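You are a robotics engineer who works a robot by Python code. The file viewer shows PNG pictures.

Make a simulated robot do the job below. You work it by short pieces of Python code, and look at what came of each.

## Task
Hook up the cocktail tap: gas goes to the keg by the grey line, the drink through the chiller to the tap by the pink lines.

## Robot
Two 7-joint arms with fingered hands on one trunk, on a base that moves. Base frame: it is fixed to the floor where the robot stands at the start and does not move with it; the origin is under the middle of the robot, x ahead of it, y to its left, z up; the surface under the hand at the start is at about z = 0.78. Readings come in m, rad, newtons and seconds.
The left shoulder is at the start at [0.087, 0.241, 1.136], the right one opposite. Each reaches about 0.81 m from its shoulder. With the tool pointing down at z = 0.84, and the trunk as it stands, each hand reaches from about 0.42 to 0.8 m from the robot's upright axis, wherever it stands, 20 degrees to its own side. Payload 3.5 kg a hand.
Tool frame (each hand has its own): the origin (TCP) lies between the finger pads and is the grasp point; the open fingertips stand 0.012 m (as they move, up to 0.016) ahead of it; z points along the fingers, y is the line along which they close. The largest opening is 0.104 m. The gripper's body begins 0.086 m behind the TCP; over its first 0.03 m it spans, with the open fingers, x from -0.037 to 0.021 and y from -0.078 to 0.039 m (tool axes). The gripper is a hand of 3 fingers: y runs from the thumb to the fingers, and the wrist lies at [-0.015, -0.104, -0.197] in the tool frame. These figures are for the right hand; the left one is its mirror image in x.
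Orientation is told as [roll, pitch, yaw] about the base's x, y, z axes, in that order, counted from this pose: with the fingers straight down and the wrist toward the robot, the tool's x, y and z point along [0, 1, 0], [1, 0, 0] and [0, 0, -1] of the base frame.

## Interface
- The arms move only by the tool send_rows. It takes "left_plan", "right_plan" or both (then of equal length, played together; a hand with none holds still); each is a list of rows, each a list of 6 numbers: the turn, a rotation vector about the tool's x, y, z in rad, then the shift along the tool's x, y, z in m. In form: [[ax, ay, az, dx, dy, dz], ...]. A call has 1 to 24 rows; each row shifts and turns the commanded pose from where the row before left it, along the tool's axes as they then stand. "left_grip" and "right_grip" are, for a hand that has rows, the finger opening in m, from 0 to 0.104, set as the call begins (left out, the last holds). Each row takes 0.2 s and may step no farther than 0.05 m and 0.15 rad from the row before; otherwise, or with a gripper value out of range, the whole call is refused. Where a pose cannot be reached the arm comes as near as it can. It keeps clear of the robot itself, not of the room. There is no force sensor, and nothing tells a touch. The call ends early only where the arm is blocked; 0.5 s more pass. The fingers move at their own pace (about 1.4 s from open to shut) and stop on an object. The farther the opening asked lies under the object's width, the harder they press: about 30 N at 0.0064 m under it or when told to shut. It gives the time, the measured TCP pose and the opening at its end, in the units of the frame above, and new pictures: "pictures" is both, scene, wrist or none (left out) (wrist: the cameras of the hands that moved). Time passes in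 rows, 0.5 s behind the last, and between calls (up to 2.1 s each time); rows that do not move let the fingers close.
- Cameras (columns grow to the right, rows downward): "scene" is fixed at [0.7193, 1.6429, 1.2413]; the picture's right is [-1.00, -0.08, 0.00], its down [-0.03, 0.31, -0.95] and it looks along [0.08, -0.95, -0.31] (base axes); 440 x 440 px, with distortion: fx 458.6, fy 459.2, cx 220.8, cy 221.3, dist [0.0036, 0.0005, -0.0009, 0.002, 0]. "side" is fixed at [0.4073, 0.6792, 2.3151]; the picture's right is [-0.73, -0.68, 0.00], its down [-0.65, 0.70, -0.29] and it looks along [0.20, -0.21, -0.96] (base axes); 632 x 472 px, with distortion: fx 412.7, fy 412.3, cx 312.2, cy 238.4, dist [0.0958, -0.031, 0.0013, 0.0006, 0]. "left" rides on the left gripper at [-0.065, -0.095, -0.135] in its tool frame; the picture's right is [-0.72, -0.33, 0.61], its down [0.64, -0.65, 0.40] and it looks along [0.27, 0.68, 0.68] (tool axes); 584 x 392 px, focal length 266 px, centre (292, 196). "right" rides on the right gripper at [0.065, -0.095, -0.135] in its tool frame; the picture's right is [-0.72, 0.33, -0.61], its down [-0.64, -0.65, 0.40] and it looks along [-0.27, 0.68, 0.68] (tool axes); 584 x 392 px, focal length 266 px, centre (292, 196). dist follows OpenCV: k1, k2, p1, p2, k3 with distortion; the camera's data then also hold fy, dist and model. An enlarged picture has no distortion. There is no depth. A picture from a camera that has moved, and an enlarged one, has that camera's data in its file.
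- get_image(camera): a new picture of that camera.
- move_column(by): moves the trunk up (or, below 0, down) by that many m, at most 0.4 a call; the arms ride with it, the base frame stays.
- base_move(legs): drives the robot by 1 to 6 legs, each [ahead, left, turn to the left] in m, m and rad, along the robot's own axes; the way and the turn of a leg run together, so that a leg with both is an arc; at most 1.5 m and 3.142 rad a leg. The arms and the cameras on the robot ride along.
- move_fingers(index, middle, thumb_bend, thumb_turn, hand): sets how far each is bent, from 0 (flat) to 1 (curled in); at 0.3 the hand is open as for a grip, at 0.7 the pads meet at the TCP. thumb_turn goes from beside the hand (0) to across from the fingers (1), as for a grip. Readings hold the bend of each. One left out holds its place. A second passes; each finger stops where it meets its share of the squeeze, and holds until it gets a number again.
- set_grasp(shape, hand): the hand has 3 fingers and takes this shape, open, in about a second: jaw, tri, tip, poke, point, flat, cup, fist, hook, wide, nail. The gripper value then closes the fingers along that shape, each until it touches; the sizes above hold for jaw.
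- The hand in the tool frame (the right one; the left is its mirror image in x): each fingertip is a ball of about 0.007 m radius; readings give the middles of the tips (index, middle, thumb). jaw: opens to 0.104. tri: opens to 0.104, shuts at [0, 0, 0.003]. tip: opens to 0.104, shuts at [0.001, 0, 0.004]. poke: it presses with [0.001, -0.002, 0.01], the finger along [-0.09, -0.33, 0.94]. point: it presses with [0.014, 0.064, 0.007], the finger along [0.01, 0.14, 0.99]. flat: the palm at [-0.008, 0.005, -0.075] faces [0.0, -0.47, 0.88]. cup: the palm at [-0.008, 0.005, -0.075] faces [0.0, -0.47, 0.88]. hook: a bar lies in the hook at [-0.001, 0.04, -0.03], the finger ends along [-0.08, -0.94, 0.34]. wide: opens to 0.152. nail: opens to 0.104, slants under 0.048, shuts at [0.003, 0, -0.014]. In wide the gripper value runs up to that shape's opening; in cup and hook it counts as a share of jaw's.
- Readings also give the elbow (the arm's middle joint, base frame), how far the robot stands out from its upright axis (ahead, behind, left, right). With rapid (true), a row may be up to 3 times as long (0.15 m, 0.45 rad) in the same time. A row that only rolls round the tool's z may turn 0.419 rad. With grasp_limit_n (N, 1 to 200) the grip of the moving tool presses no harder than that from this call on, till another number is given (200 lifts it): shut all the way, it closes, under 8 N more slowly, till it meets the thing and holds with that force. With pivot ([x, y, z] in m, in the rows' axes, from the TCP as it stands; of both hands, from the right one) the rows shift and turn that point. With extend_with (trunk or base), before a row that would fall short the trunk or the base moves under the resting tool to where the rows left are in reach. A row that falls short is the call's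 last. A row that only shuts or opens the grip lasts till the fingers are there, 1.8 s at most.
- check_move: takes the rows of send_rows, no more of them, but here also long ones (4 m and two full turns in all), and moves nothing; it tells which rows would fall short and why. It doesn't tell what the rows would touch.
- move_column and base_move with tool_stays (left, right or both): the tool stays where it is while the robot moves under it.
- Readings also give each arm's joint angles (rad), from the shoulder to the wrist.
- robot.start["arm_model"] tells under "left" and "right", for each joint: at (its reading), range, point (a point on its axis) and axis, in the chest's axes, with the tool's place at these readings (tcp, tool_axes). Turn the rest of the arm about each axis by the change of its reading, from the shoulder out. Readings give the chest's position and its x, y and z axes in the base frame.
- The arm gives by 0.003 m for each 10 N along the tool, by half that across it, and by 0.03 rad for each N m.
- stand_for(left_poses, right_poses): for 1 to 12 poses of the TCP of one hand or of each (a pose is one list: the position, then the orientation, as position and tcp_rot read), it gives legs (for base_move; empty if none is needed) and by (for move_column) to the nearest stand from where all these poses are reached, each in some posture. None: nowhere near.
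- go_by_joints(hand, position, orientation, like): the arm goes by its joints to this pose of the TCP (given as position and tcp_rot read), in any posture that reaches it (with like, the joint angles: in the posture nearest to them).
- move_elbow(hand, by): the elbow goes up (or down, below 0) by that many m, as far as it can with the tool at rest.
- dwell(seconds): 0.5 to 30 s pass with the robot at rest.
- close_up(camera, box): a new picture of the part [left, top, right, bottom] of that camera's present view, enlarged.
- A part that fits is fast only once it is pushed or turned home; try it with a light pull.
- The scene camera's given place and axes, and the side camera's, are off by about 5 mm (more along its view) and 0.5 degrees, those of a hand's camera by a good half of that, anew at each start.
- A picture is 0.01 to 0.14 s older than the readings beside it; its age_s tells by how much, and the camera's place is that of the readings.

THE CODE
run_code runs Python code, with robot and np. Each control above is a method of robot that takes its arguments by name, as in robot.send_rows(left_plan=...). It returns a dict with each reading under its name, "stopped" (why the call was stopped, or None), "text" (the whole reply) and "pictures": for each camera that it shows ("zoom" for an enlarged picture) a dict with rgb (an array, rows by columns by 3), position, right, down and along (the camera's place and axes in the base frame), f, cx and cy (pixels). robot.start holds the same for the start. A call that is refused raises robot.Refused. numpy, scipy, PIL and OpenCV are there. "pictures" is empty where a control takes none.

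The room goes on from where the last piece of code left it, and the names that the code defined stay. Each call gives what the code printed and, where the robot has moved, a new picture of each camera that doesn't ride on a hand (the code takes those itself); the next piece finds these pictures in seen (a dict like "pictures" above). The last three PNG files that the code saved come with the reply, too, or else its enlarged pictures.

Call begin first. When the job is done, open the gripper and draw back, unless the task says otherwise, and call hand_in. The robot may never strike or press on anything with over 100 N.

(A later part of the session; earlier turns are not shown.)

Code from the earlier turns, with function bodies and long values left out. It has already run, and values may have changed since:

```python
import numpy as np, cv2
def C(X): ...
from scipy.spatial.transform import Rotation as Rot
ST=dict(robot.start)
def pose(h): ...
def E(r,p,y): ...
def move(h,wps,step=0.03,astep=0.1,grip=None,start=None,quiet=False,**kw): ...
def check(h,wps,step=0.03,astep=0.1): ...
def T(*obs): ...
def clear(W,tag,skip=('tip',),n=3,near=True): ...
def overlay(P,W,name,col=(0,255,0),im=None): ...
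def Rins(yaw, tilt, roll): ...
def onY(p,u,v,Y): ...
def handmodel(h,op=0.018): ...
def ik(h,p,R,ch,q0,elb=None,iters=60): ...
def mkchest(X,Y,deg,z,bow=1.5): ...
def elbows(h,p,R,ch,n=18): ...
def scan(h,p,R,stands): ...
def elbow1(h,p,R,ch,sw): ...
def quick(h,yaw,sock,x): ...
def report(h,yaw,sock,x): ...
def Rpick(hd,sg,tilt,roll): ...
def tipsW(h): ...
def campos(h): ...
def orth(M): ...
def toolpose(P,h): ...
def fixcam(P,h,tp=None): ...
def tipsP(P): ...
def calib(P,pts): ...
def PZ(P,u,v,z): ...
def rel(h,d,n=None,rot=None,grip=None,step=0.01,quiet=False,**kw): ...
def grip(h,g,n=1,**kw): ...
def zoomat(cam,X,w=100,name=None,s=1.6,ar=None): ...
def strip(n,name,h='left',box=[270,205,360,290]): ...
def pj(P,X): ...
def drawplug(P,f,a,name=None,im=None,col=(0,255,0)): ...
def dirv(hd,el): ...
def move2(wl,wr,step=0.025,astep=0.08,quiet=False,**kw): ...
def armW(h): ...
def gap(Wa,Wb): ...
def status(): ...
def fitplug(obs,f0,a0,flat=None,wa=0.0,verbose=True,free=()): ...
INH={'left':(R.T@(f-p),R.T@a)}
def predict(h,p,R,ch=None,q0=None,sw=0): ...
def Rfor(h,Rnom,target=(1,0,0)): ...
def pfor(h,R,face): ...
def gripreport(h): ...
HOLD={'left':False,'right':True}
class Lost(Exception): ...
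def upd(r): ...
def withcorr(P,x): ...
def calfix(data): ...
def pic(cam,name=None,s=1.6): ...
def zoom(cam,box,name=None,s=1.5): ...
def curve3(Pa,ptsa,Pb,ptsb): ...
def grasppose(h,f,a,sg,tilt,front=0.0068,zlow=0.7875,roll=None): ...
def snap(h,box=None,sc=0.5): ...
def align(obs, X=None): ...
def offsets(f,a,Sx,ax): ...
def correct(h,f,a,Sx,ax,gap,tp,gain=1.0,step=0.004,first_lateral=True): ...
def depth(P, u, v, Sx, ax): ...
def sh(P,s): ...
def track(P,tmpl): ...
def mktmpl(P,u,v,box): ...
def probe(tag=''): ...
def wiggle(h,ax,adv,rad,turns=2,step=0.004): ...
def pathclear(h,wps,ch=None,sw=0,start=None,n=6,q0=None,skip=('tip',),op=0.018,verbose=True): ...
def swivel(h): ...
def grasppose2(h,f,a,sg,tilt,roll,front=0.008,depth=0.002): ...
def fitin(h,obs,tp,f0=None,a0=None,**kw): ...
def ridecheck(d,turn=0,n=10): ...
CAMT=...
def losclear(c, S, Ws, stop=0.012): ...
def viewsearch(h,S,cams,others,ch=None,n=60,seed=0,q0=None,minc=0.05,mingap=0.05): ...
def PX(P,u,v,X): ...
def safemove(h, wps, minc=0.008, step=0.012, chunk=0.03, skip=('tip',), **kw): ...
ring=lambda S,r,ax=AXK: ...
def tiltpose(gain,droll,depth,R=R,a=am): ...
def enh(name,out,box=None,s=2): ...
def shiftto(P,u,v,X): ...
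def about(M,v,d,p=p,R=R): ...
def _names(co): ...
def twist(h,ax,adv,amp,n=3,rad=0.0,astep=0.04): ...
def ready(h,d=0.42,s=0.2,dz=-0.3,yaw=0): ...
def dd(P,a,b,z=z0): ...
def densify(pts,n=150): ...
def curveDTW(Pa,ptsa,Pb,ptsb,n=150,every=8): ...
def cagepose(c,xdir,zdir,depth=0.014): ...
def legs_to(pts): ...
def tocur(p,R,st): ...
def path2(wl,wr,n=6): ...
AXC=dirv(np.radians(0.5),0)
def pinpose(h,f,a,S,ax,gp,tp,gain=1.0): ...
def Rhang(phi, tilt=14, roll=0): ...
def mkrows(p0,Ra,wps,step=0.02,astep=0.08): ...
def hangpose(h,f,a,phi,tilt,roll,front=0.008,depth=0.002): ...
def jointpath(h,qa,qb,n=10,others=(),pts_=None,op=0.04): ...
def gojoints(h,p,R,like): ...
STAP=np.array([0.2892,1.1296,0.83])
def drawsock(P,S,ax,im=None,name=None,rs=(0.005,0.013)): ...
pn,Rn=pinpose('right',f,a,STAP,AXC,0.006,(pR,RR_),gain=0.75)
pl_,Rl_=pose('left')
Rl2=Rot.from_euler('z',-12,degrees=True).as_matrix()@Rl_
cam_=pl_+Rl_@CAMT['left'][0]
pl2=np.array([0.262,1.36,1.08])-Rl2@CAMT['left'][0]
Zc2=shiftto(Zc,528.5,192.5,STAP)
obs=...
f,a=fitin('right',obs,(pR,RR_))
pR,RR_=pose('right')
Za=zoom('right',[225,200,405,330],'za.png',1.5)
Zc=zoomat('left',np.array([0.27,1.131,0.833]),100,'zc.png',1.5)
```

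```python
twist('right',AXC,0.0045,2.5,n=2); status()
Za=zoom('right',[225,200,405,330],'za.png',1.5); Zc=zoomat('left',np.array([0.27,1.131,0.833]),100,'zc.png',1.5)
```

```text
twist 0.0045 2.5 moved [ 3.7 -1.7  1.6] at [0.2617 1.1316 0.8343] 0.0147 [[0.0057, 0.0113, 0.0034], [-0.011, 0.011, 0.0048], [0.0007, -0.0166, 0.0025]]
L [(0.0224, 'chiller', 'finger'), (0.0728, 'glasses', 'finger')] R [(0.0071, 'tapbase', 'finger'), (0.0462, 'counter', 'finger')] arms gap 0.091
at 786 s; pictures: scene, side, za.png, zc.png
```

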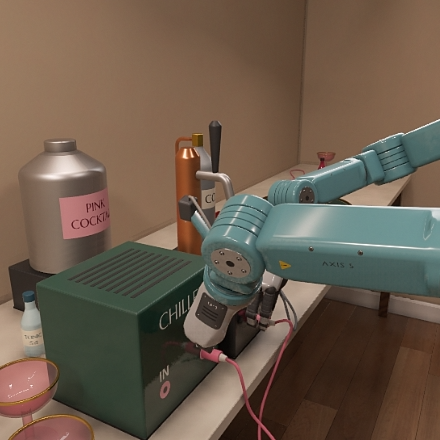

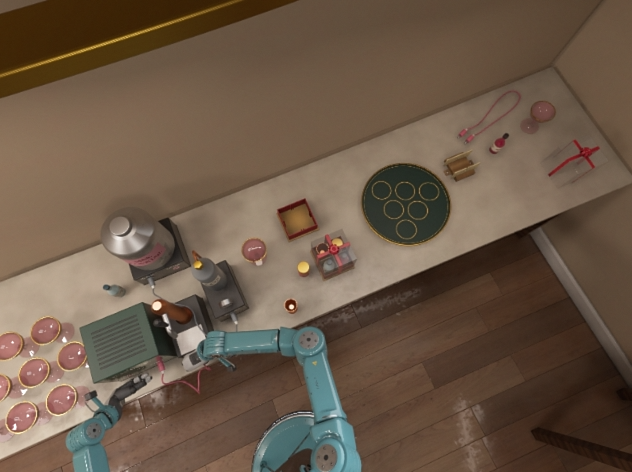

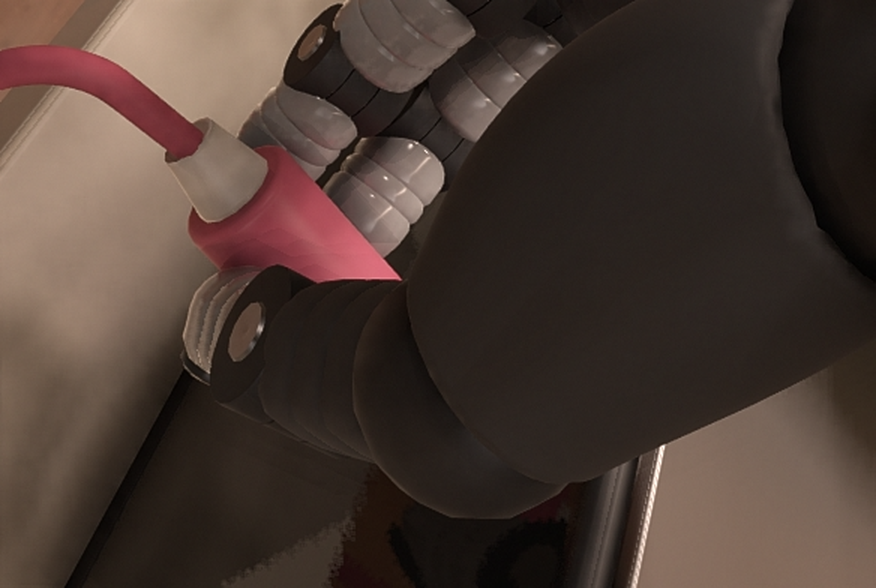

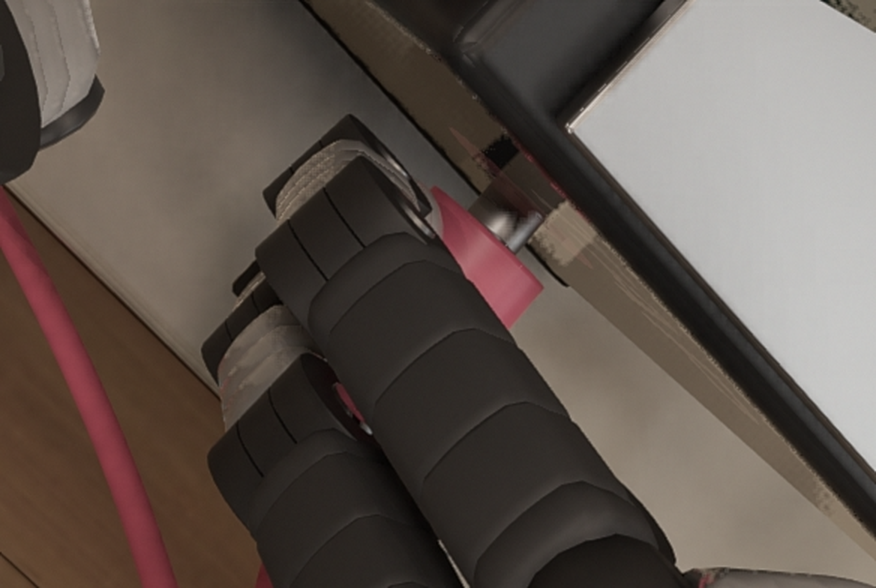

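```python
HOLD['right']=False
grip('right',0.032); rel('right',[-0.012,0,0.035],n=4)
upd(robot.set_grasp(shape='tip',hand='right')); grip('right',0.028); status()
Za=zoom('right',[200,200,400,335],'za.png',1.5); Zc=zoomat('left',np.array([0.27,1.131,0.833]),100,'zc.png',1.5)
```

```text
right open 0.0299 tips [[0.0053, 0.0238, 0.0039], [-0.0117, 0.0226, 0.0045], [0.0002, -0.0244, 0.0026]] bend [0.58, 0.58, 0.59, 1.0]
right at [0.2504 1.1319 0.8678] err mm [0.4 0.1 1.3] rot err 0.0 open 0.0297 q [ 1.1   0.74 -1.19  1.59  1.27 -0.88 -0.43]
right open 0.028 tips [[0.0009, 0.02, 0.0044], [-0.0089, -0.0036, -0.0471], [-0.0001, -0.0227, 0.0029]] bend [0.59, 0.93, 0.59, 1.0]
L [(0.0221, 'chiller', 'finger'), (0.0727, 'glasses', 'finger')] R [(0.0184, 'tapbase', 'finger'), (0.0427, 'handle', 'flange')] arms gap 0.087
at 792 s; pictures: scene, side, za.png, zc.png
```

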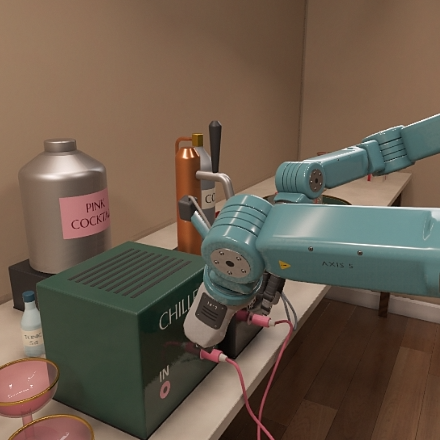

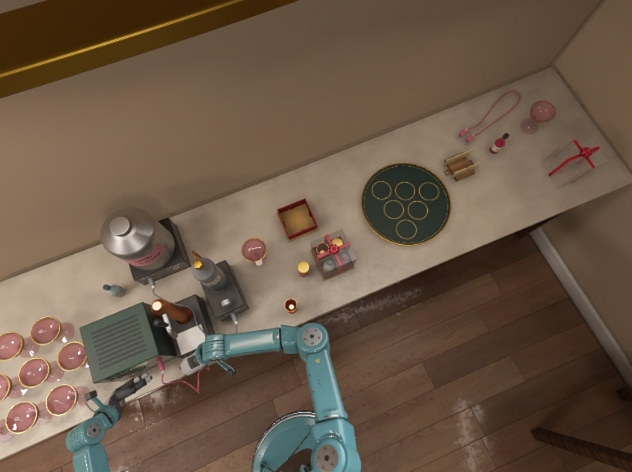

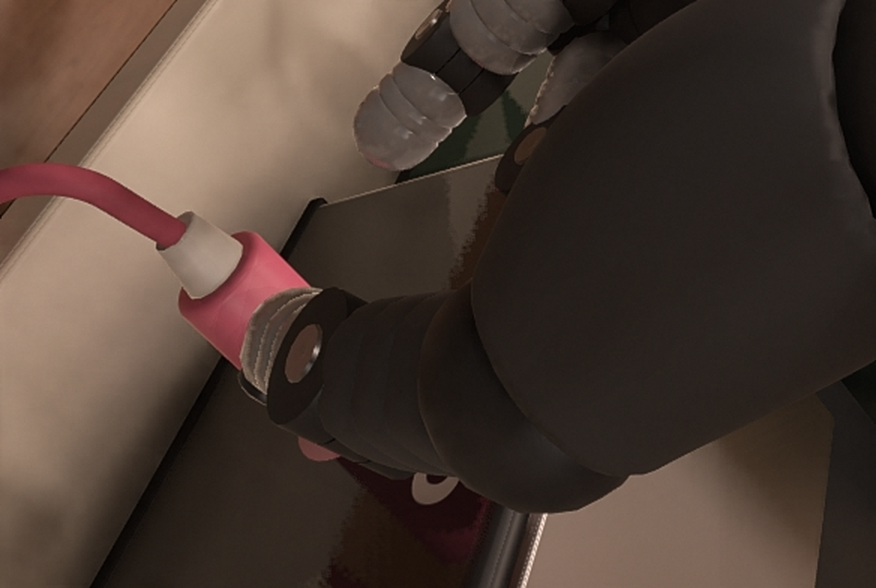

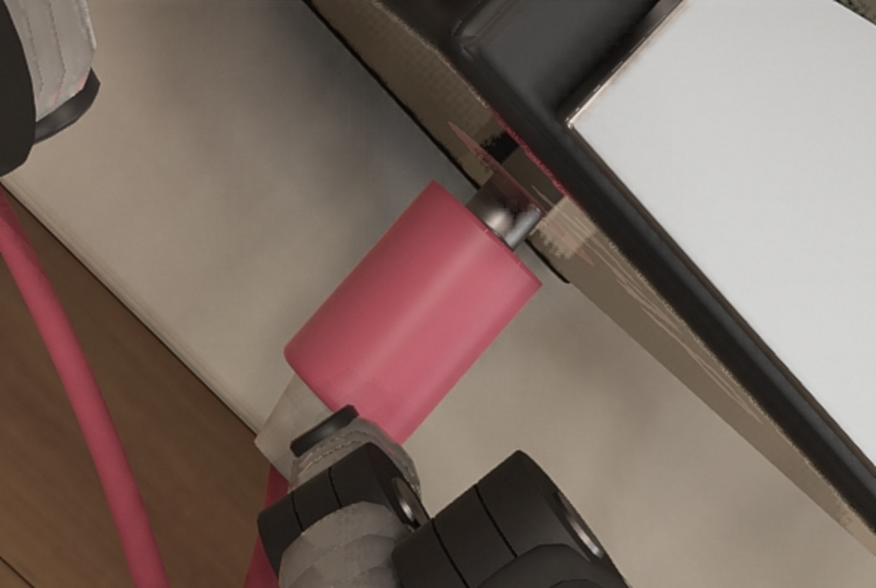

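```python
Zc2=shiftto(Zc,520,195,STAP)
obs=[(Za,-0.040,173,230),(Za,'b',262,238),(Za,'b',308,285),(Za,'b',185,318),(Za,'b',238,368),(Za,'rc',179,300),(Za,'rc',247,232),
(Zc2,'b',430,184),(Zc2,'b',290,343),(Zc2,'b',540,288),(Zc2,'b',405,441),(Zc2,'fc',434,181),(Zc2,'fc',542,284),(Zc2,'fc',490,229),(Zc2,'rc',287,358)]
f,a=fitplug(obs,STAP-AXC*0.006,AXC)
def collarpose(h,f,a,R=None,back=0.0385,up=0.001):
    p,R0_=pose(h); R=R0_ if R is None else R; t=np.array(ST[h+'_fingertips']); mid=(t[0]+t[2])/2
    return f-a*back+[0,0,up]-R@mid,R
Rc_=Rins(90.5,8,0); pc_,Rc_=collarpose('right',f,a,Rc_); print(pc_)
move('right',[(pc_+[0,0,0.018],Rc_),(pc_,Rc_)],step=0.006); status()
print(tipsW('right')[[0,2],:3]-f)
Za=zoom('right',[240,190,400,310],'za.png',1.5); Zc=zoomat('left',np.array([0.27,1.131,0.833]),100,'zc.png',1.5)
```

```text
face [0.2823 1.1293 0.83  ] axis [ 0.9997  0.0168 -0.0163] heading 1.0 elev -0.9 rms mm 0.43 shift []
[0.2437 1.13   0.8353]
right at [0.2446 1.1301 0.8362] err mm [-0.9 -0.1 -0.9] rot err 0.18 open 0.0265 q [ 1.03  0.72 -1.21  1.58  1.17 -0.82 -0.35]
L [(0.0221, 'chiller', 'finger'), (0.0726, 'glasses', 'finger')] R [(0.0227, 'tapbase', 'finger'), (0.048, 'counter', 'finger')] arms gap 0.092
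[[-0.0372  0.0217  0.0023]
 [-0.0369 -0.0219  0.0034]]
at 793 s; pictures: scene, side, za.png, zc.png
```

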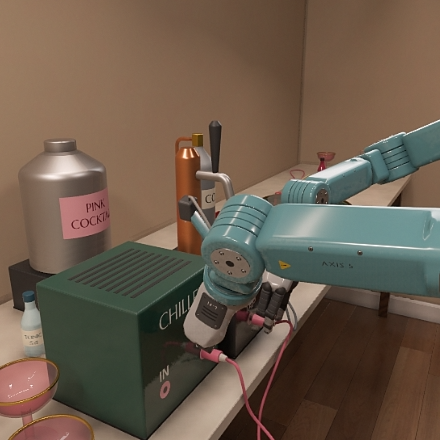

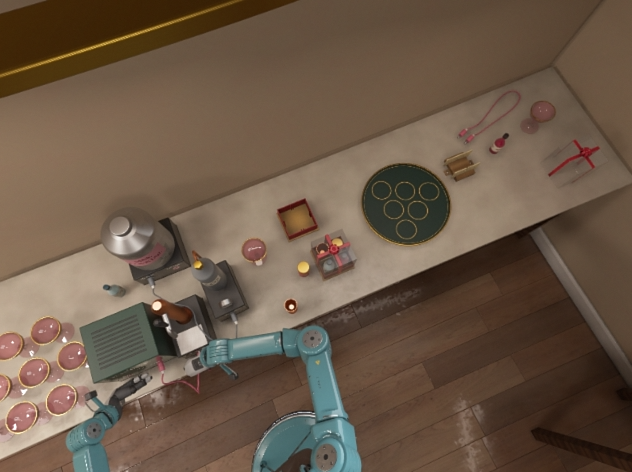

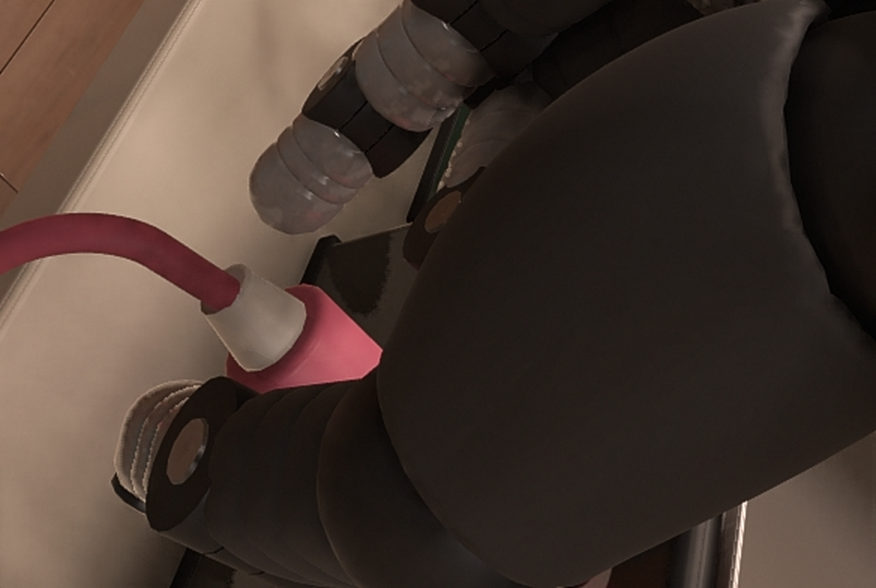

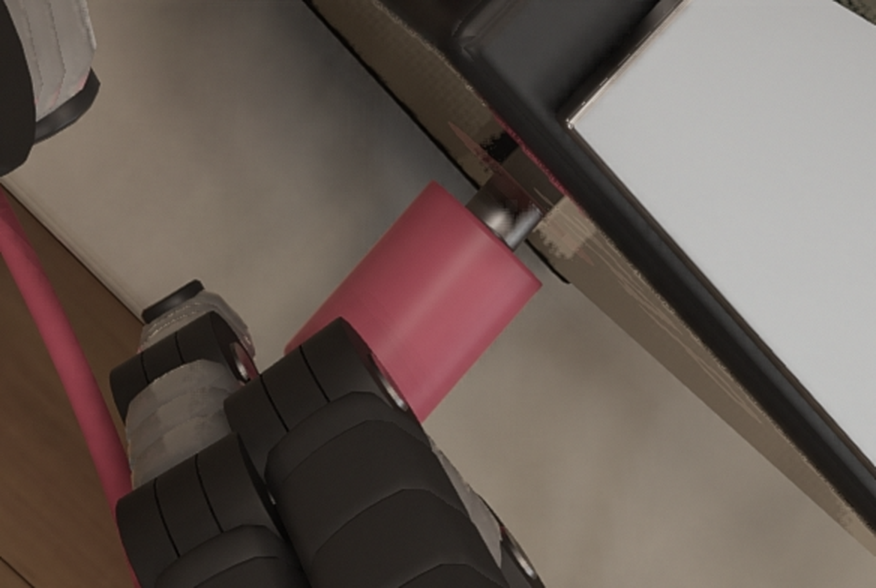

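```python
rel('right',[-0.0015,0,-0.0012],n=1); grip('right',0.0,n=1,grasp_limit_n=18); grip('right',0.0,n=2)
Z0=zoom('right',[240,190,400,310],'z0.png',1.5)
p_start=pose('right')[0]
if ST['right_opening']>0.003:
    twist('right',AXC,0.007,4,n=2); status()
Za=zoom('right',[240,190,400,310],'za.png',1.5); Zc=zoomat('left',np.array([0.27,1.131,0.833]),100,'zc.png',1.5)
```

```text
right at [0.2432 1.1305 0.8339] err mm [-0.1 -0.5  1.1] rot err 0.0 open 0.0265 q [ 1.03  0.72 -1.21  1.58  1.16 -0.82 -0.35]
right open 0.0 tips [[0.0005, 0.0051, 0.0042], [-0.0092, -0.0031, -0.0536], [-0.0003, -0.0121, 0.0019]] bend [0.67, 0.96, 0.67, 1.0]
right open 0.0 tips [[0.0005, 0.0051, 0.0042], [-0.0091, -0.0042, -0.0576], [-0.0003, -0.0121, 0.0019]] bend [0.67, 1.0, 0.67, 1.0]
at 796 s; pictures: scene, side, z0.png, za.png, zc.png
```

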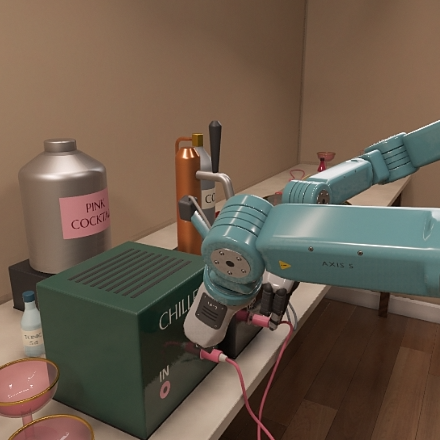

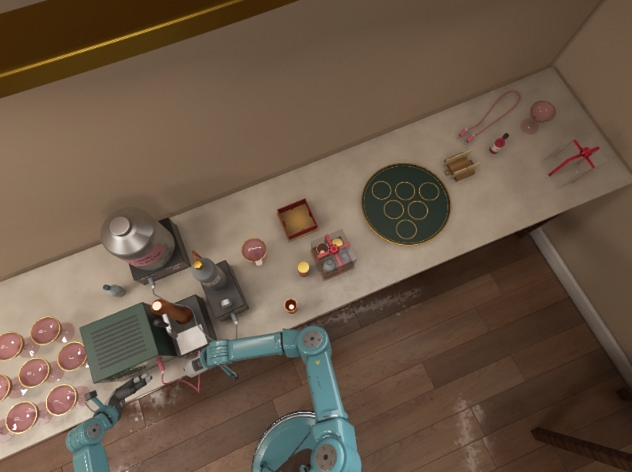

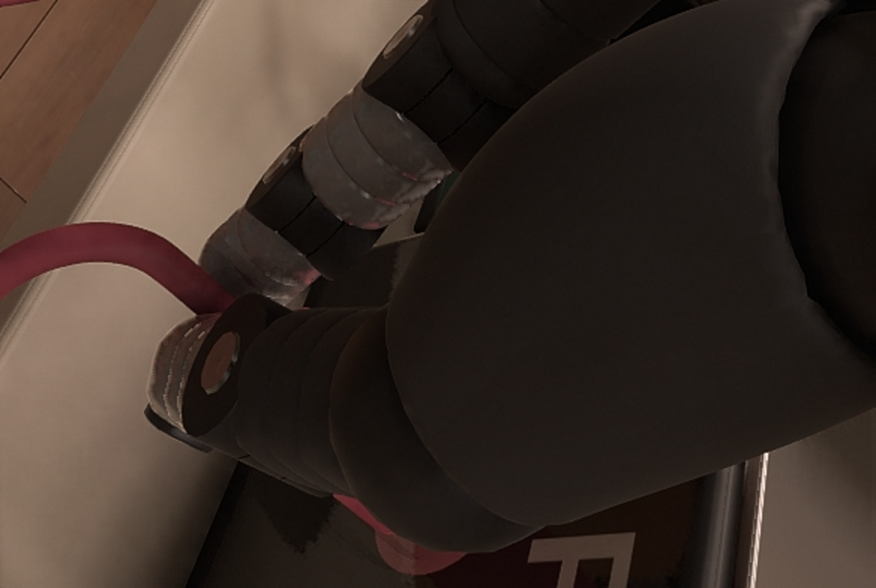

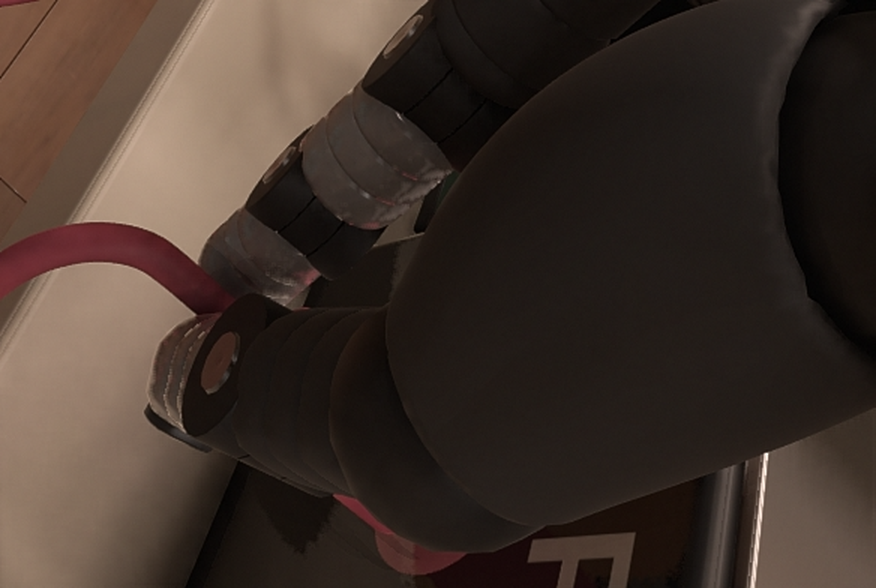

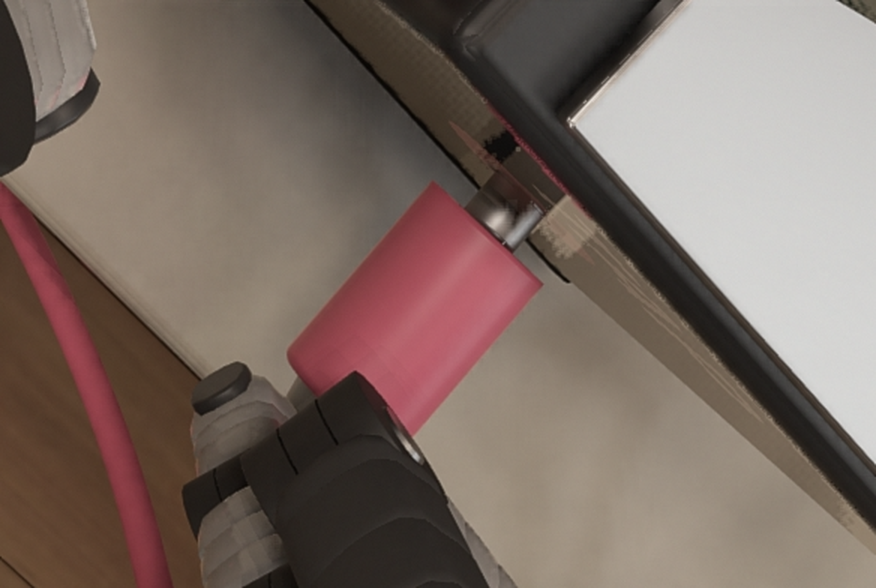

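```python
twist('right',AXC,0.007,4,n=2); status()
Za=zoom('right',[240,190,400,310],'za.png',1.5); Zc=zoomat('left',np.array([0.27,1.131,0.833]),100,'zc.png',1.5)
```

```text
twist 0.007 4 moved [ 2.9  0.6 -0.3] at [0.2444 1.1313 0.8349] 0.0 [[0.0026, 0.0049, 0.0036], [-0.0092, -0.0017, -0.0582], [0.0008, -0.0119, 0.0033]]
L [(0.0216, 'chiller', 'finger'), (0.0731, 'glasses', 'finger')] R [(0.023, 'tapbase', 'finger'), (0.0468, 'counter', 'finger')] arms gap 0.091
at 800 s; pictures: scene, side, za.png, zc.png
```

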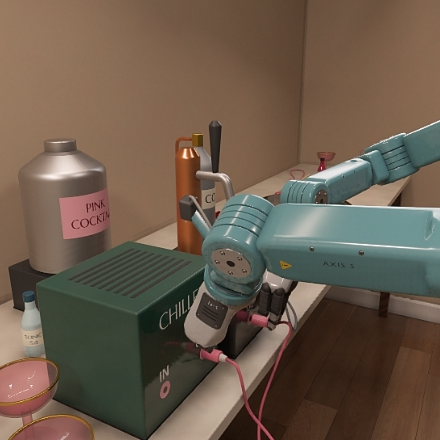

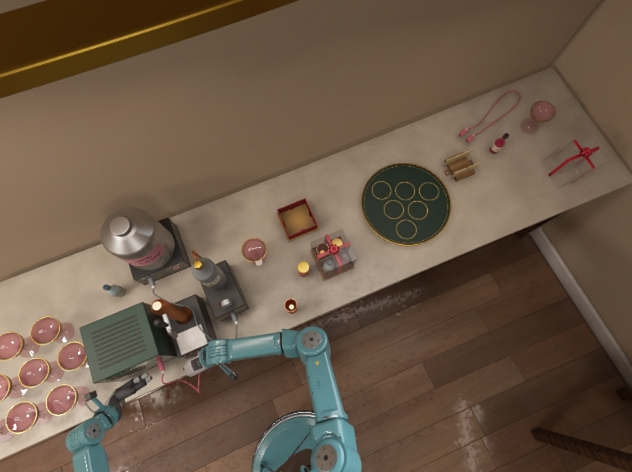

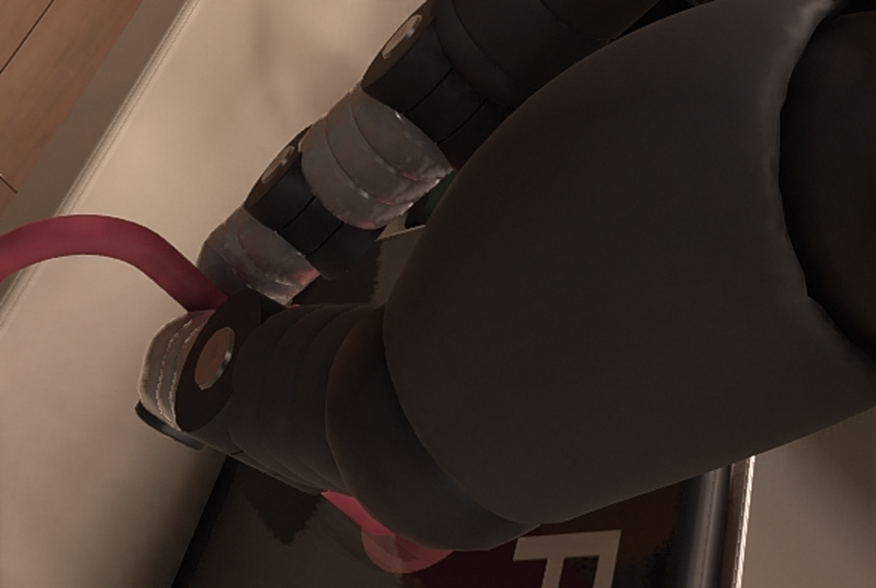

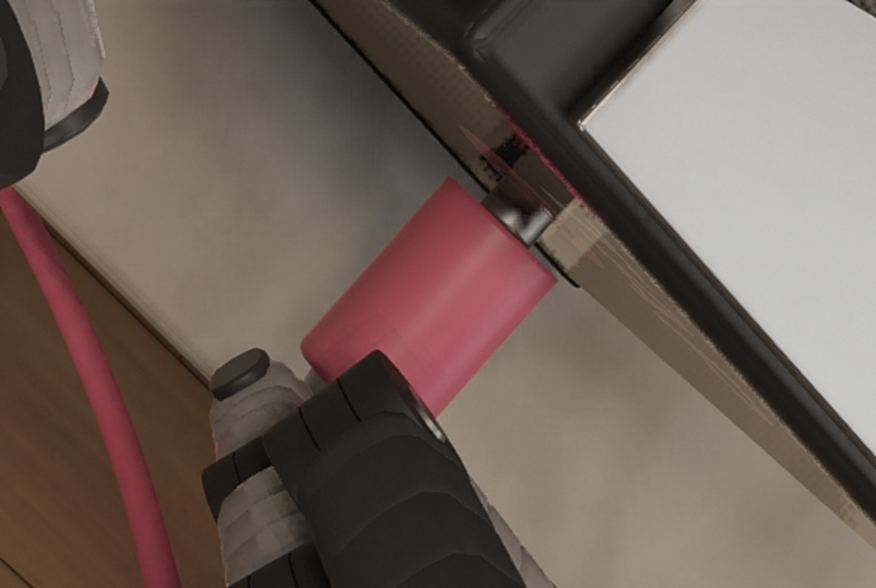

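```python
S0=zoomat('scene',np.array([0.30,1.15,0.85]),90,'s0.png',1.5)
twist('right',AXC,0.003,4,n=2); status()
Za=zoom('right',[240,190,400,310],'za.png',1.5); Zc=zoomat('left',np.array([0.27,1.131,0.833]),100,'zc.png',1.5)
```

```text
twist 0.003 4 moved [2.2 2.5 0.1] at [0.2466 1.1338 0.835 ] 0.0 [[0.0026, 0.0049, 0.0036], [-0.0092, -0.0017, -0.0582], [0.002, -0.0127, 0.0034]]
L [(0.0217, 'chiller', 'finger'), (0.0733, 'glasses', 'finger')] R [(0.0207, 'tapbase', 'finger'), (0.0468, 'counter', 'finger')] arms gap 0.089
at 803 s; pictures: scene, side, s0.png, za.png, zc.png
```

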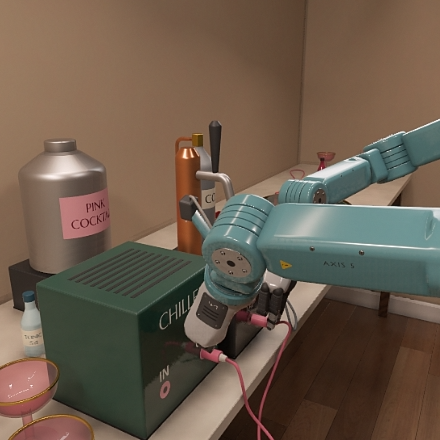

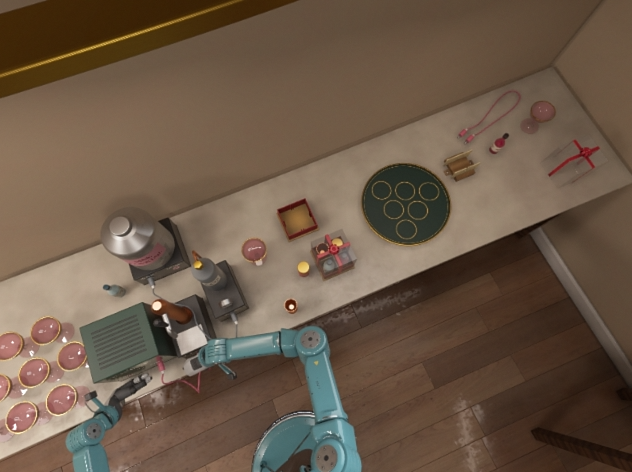

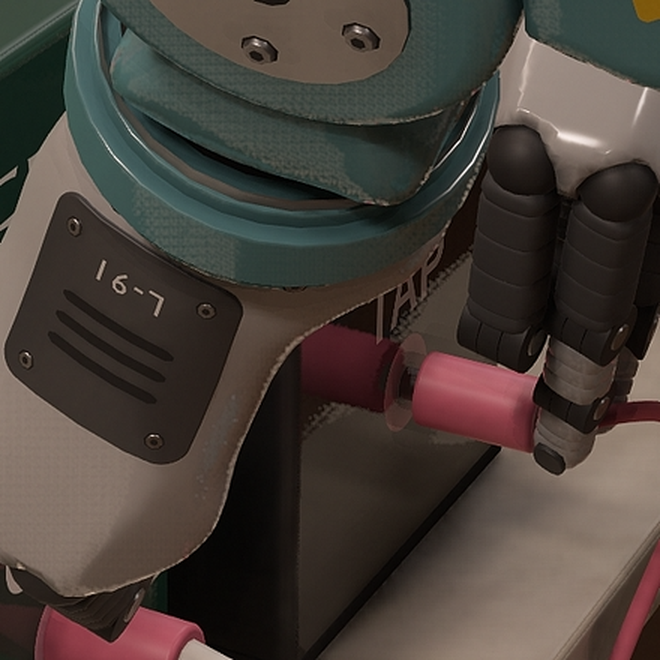

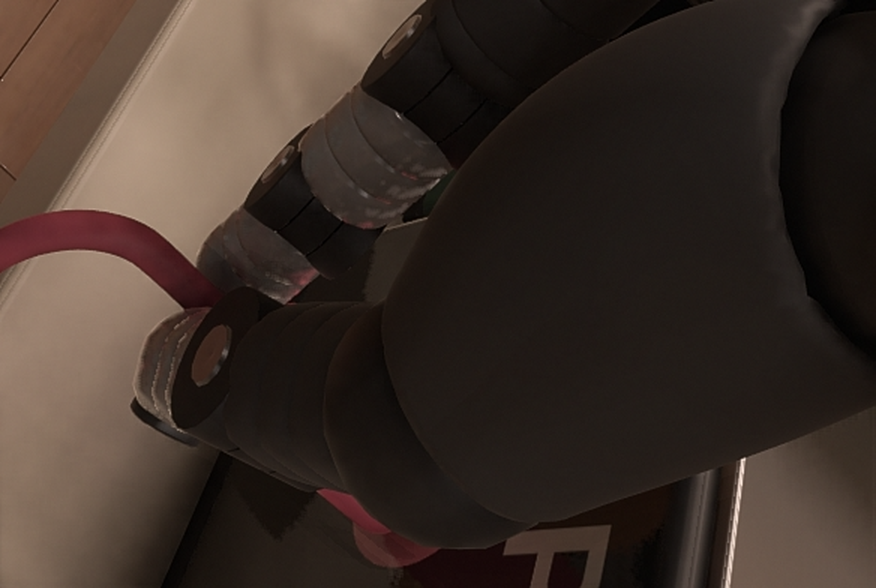

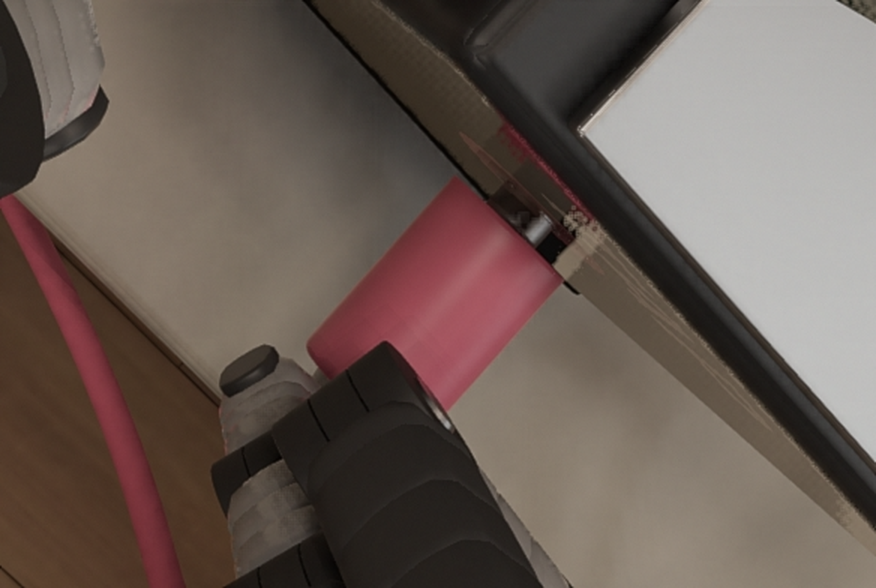

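```python
twist('right',AXC,0.0025,4,n=2); Z1=zoomat('left',np.array([0.27,1.131,0.833]),100,'z1.png',1.5)
S1=zoomat('scene',np.array([0.30,1.15,0.85]),90,'s1.png',1.5)
```

```text
twist 0.0025 4 moved [ 2.4 -0.   0.3] at [0.249  1.1338 0.8353] 0.0 [[0.0026, 0.0049, 0.0036], [-0.0092, -0.0017, -0.0582], [0.0029, -0.0128, 0.0041]]
at 807 s; pictures: scene, side, z1.png, s1.png
```

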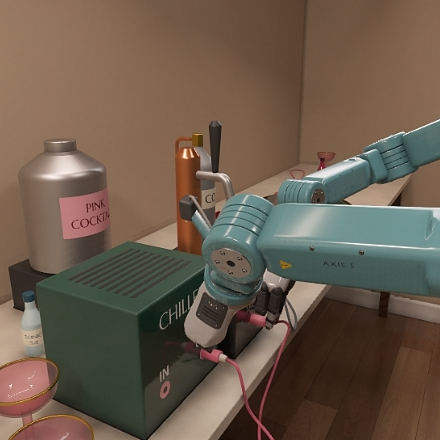

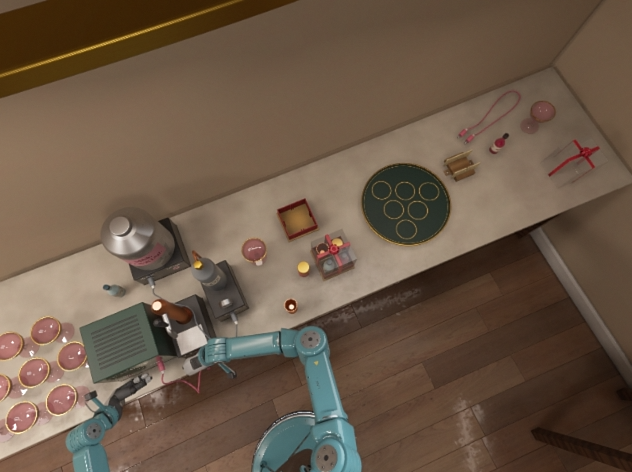

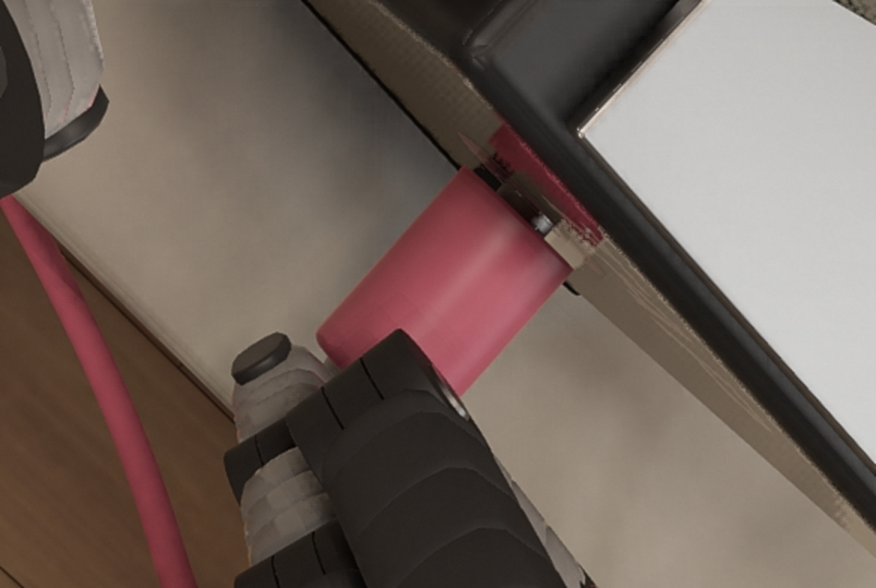

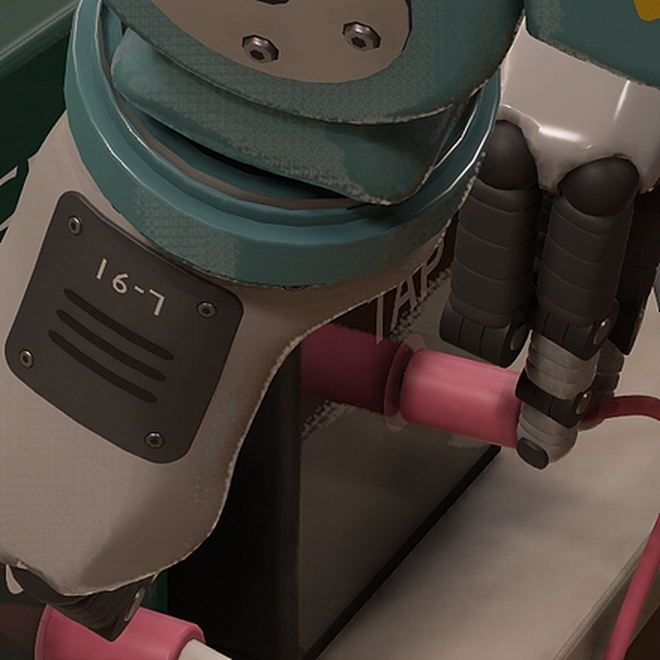

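```python
twist('right',AXC,0.0025,4,n=2); Z1=zoomat('left',np.array([0.28,1.131,0.833]),70,'z1.png',1.5)
S1=zoomat('scene',np.array([0.30,1.15,0.85]),90,'s1.png',1.5)
```

```text
twist 0.0025 4 moved [ 1.6 -1.6 -0.6] at [0.2506 1.1322 0.8347] 0.0 [[0.0026, 0.0049, 0.0036], [-0.0092, -0.0017, -0.0582], [0.0029, -0.0128, 0.0041]]
at 810 s; pictures: scene, side, z1.png, s1.png
```

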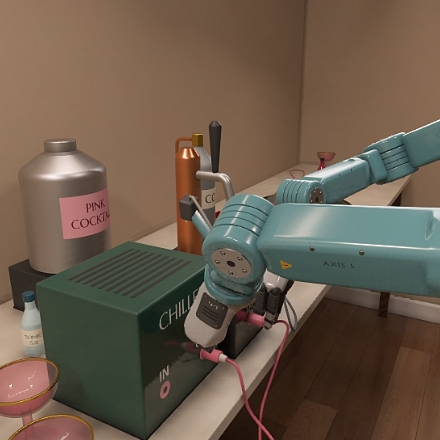

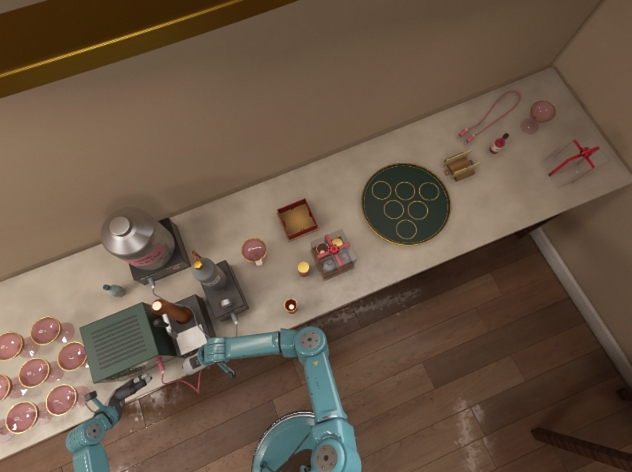

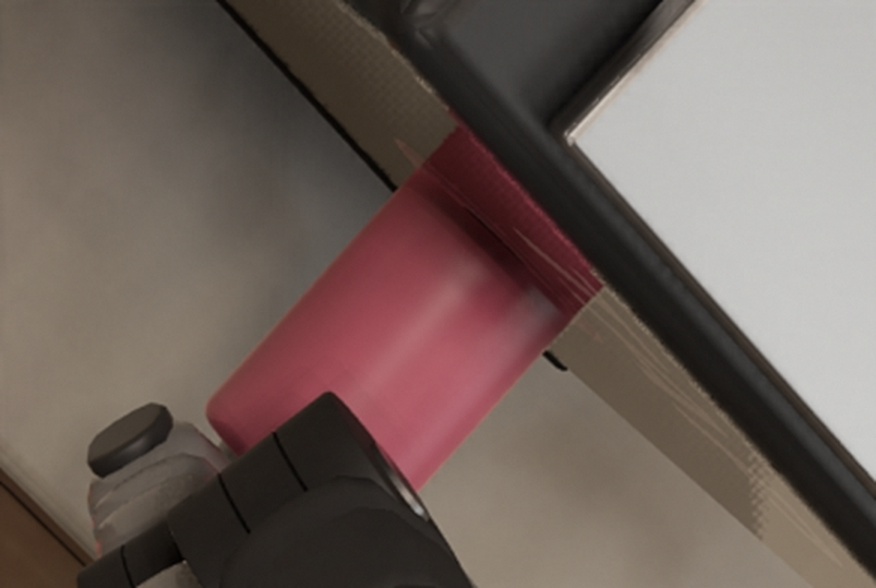

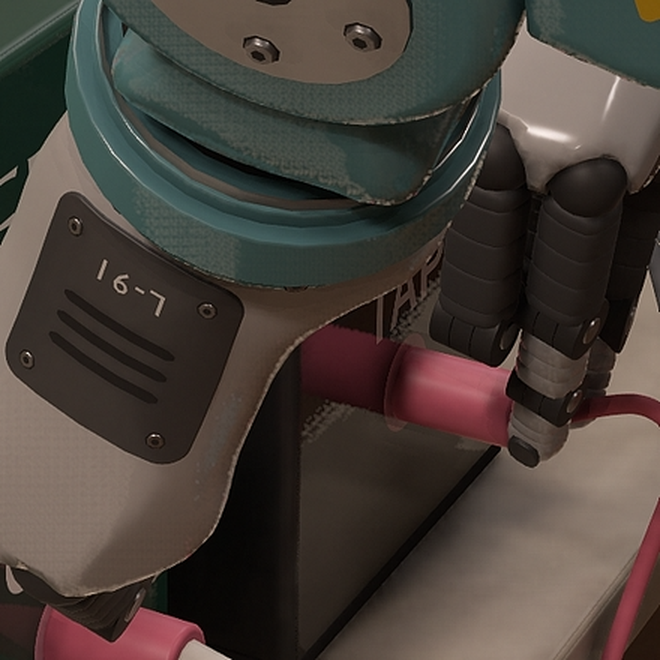

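```python
rel('right',AXC*0.001,n=2); rel('right',-AXC*0.0065,n=3); print(ST['right_fingertips'])
grip('right',0.0,n=1,grasp_limit_n=8); rel('right',-AXC*0.003,n=3); print(ST['right_fingertips'])
Z1=zoomat('left',np.array([0.28,1.131,0.833]),70,'z1.png',1.5)
grip('right',0.03); rel('right',[-0.02,0,0.05],n=4)
Z2=zoomat('left',np.array([0.28,1.131,0.833]),70,'z2.png',1.5); S1=zoomat('scene',np.array([0.30,1.15,0.85]),90,'s1.png',1.5)
```

```text
right at [0.2509 1.1326 0.8345] err mm [ 0.7 -0.3  0.2] rot err 0.53 open 0.0 q [ 1.04  0.7  -1.2   1.52  1.21 -0.82 -0.41]
right at [0.2501 1.1322 0.8346] err mm [-5.8  0.3 -0.1] rot err 0.53 open 0.0 q [ 1.03  0.71 -1.2   1.54  1.19 -0.82 -0.39]
[[0.0026, 0.0049, 0.0036], [-0.0092, -0.0017, -0.0582], [0.0022, -0.0119, 0.004]]
right open 0.0 tips [[0.003, 0.005, 0.0037], [-0.0092, -0.0017, -0.0582], [0.0025, -0.0124, 0.0036]] bend [0.67, 1.0, 0.68, 1.0]
right at [0.2482 1.1309 0.835 ] err mm [-0.2  1.1 -0.1] rot err 0.21 open 0.0 q [ 1.03  0.71 -1.2   1.56  1.18 -0.82 -0.38]
[[0.0011, 0.0059, 0.0049], [-0.0092, -0.0017, -0.0582], [0.0003, -0.0123, 0.004]]
right open 0.0292 tips [[0.0001, 0.0237, 0.0039], [-0.0091, -0.0033, -0.0472], [-0.0006, -0.0235, 0.0033]] bend [0.57, 0.93, 0.59, 1.0]
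right at [0.2297 1.1307 0.8837] err mm [ 0.8 -0.9 -0.6] rot err 0.13 open 0.0297 q [ 1.09  0.77 -1.19  1.73  1.15 -0.92 -0.23]
at 816 s; pictures: scene, side, z1.png, z2.png, s1.png
```

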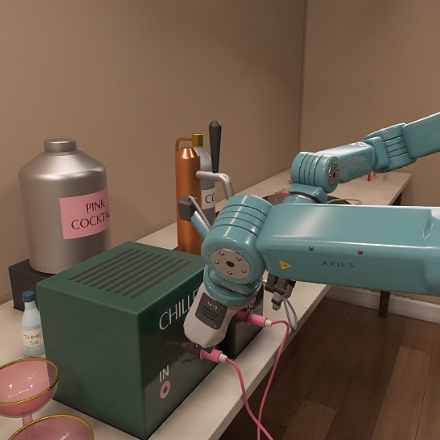

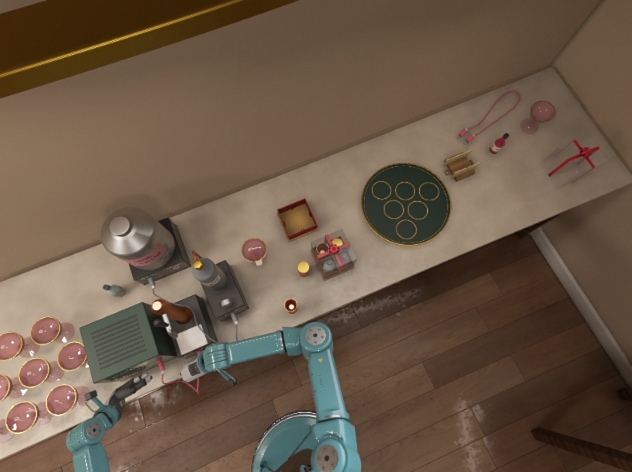

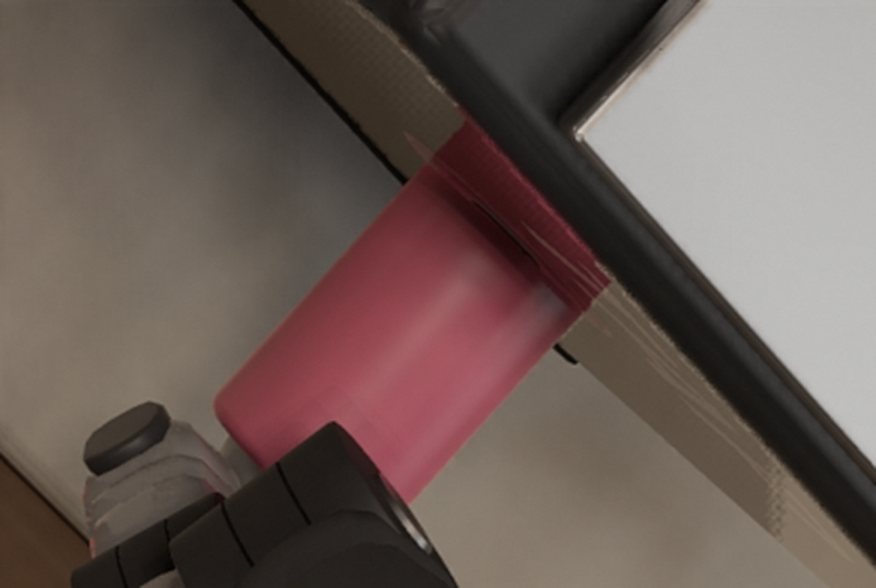

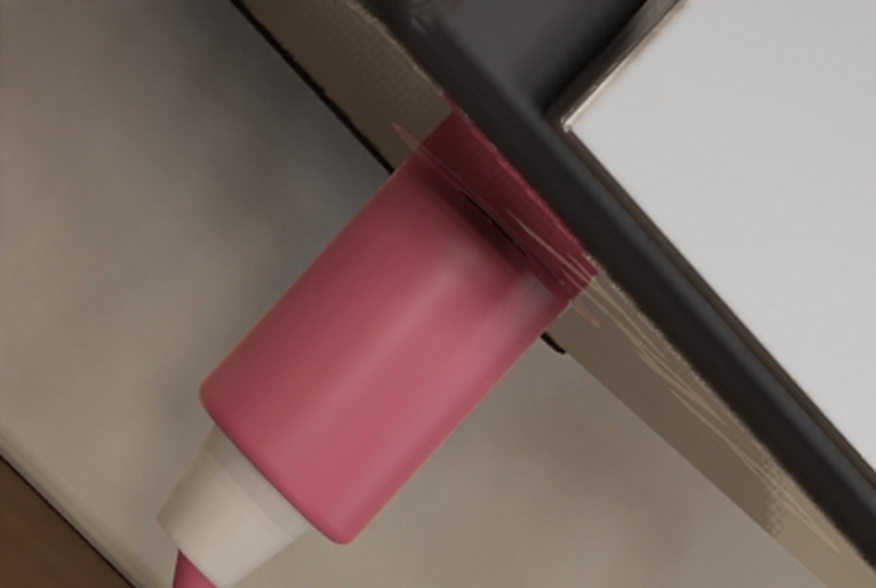

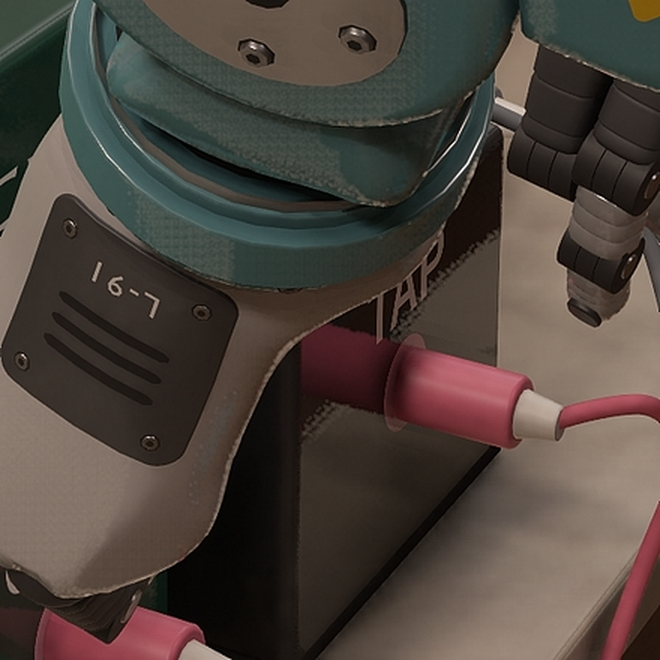

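```python
pl_,Rl_=pose('left'); pr_,Rr0=pose('right')
wl=[(pl_+[-0.08,0.03,0.06],Rl_),(np.array([0.06,1.40,1.03]),E(0,0,30))]; wr=[(pr_+[-0.06,-0.02,0.05],Rr0),(np.array([0.12,1.0,0.98]),Rins(90,10,0))]
path2(wl,wr,n=3); check('left',wl); check('right',wr)
move2(wl,wr,step=0.03); upd(robot.set_grasp(shape='jaw',hand='right')); grip('right',0.03); status()
Zs=zoom('side',[110,330,260,442],'zs.png',1.4); Zr=zoom('side',[430,70,560,190],'zr.png',1.4)
```

```text
0.33 sep 0.175 gap 0.105 err 0.0 0.0 [(0.0488, 'chiller', 'finger')] [(0.0627, 'tapbase', 'finger')]
0.67 sep 0.191 gap 0.122 err 0.0 0.0 [(0.0755, 'chiller', 'finger')] [(0.0877, 'tapbase', 'finger')]
1.0 sep 0.207 gap 0.138 err 0.0 0.0 [(0.1022, 'chiller', 'finger')] [(0.1132, 'tapbase', 'finger')]
0.33 sep 0.272 gap 0.203 err 0.0 0.0 [(0.1352, 'chiller', 'finger')] [(0.1353, 'tapbase', 'finger')]
0.67 sep 0.339 gap 0.259 err 0.0 0.0 [(0.1751, 'chiller', 'finger')] [(0.1579, 'tapbase', 'finger')]
1.0 sep 0.408 gap 0.267 err 0.0 0.0 [(0.219, 'chiller', 'finger')] [(0.1859, 'tapbase', 'finger')]
every row is in reach
left fingertips at the last pose, as now bent (base frame): [[0.649, 1.247, 1.027], [0.648, 1.264, 1.027], [0.614, 1.249, 1.028]]
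every row is in reach
right fingertips at the last pose, as now bent (base frame): [[0.531, 0.882, 0.977], [0.52, 0.859, 1.029], [0.512, 0.841, 0.978]]
t 820.5 base [-0.3019  0.9992 29.6285] chest [-0.2607  1.0207  1.2157] travel [-0.311, 0.443]
left [0.0625 1.3995 1.0291] rpy [ 0.3 -0.3 29.9] open 0.0193 elbow [-0.2619  1.5239  1.2115] q [ 1.68  0.8  -1.51  2.06  0.96 -1.43  1.29]
right [0.1185 1.0017 0.9799] rpy [-9.7  0.1 89.8] open 0.0297 elbow [0.0904 0.6188 1.1668] q [ 1.05  1.32 -1.04  2.49  1.18 -1.    0.08]
right open 0.0293 tips [[0.0053, 0.0216, 0.0031], [-0.0116, 0.0224, 0.0035], [0.0001, -0.0219, 0.0034]] bend [0.59, 0.58, 0.59, 1.0]
L [(0.2165, 'chiller', 'finger'), (0.2483, 'glasses', 'finger')] R [(0.1865, 'tapbase', 'finger'), (0.1899, 'handle', 'finger')] arms gap 0.263
at 823 s; pictures: scene, side, zs.png, zr.png
```

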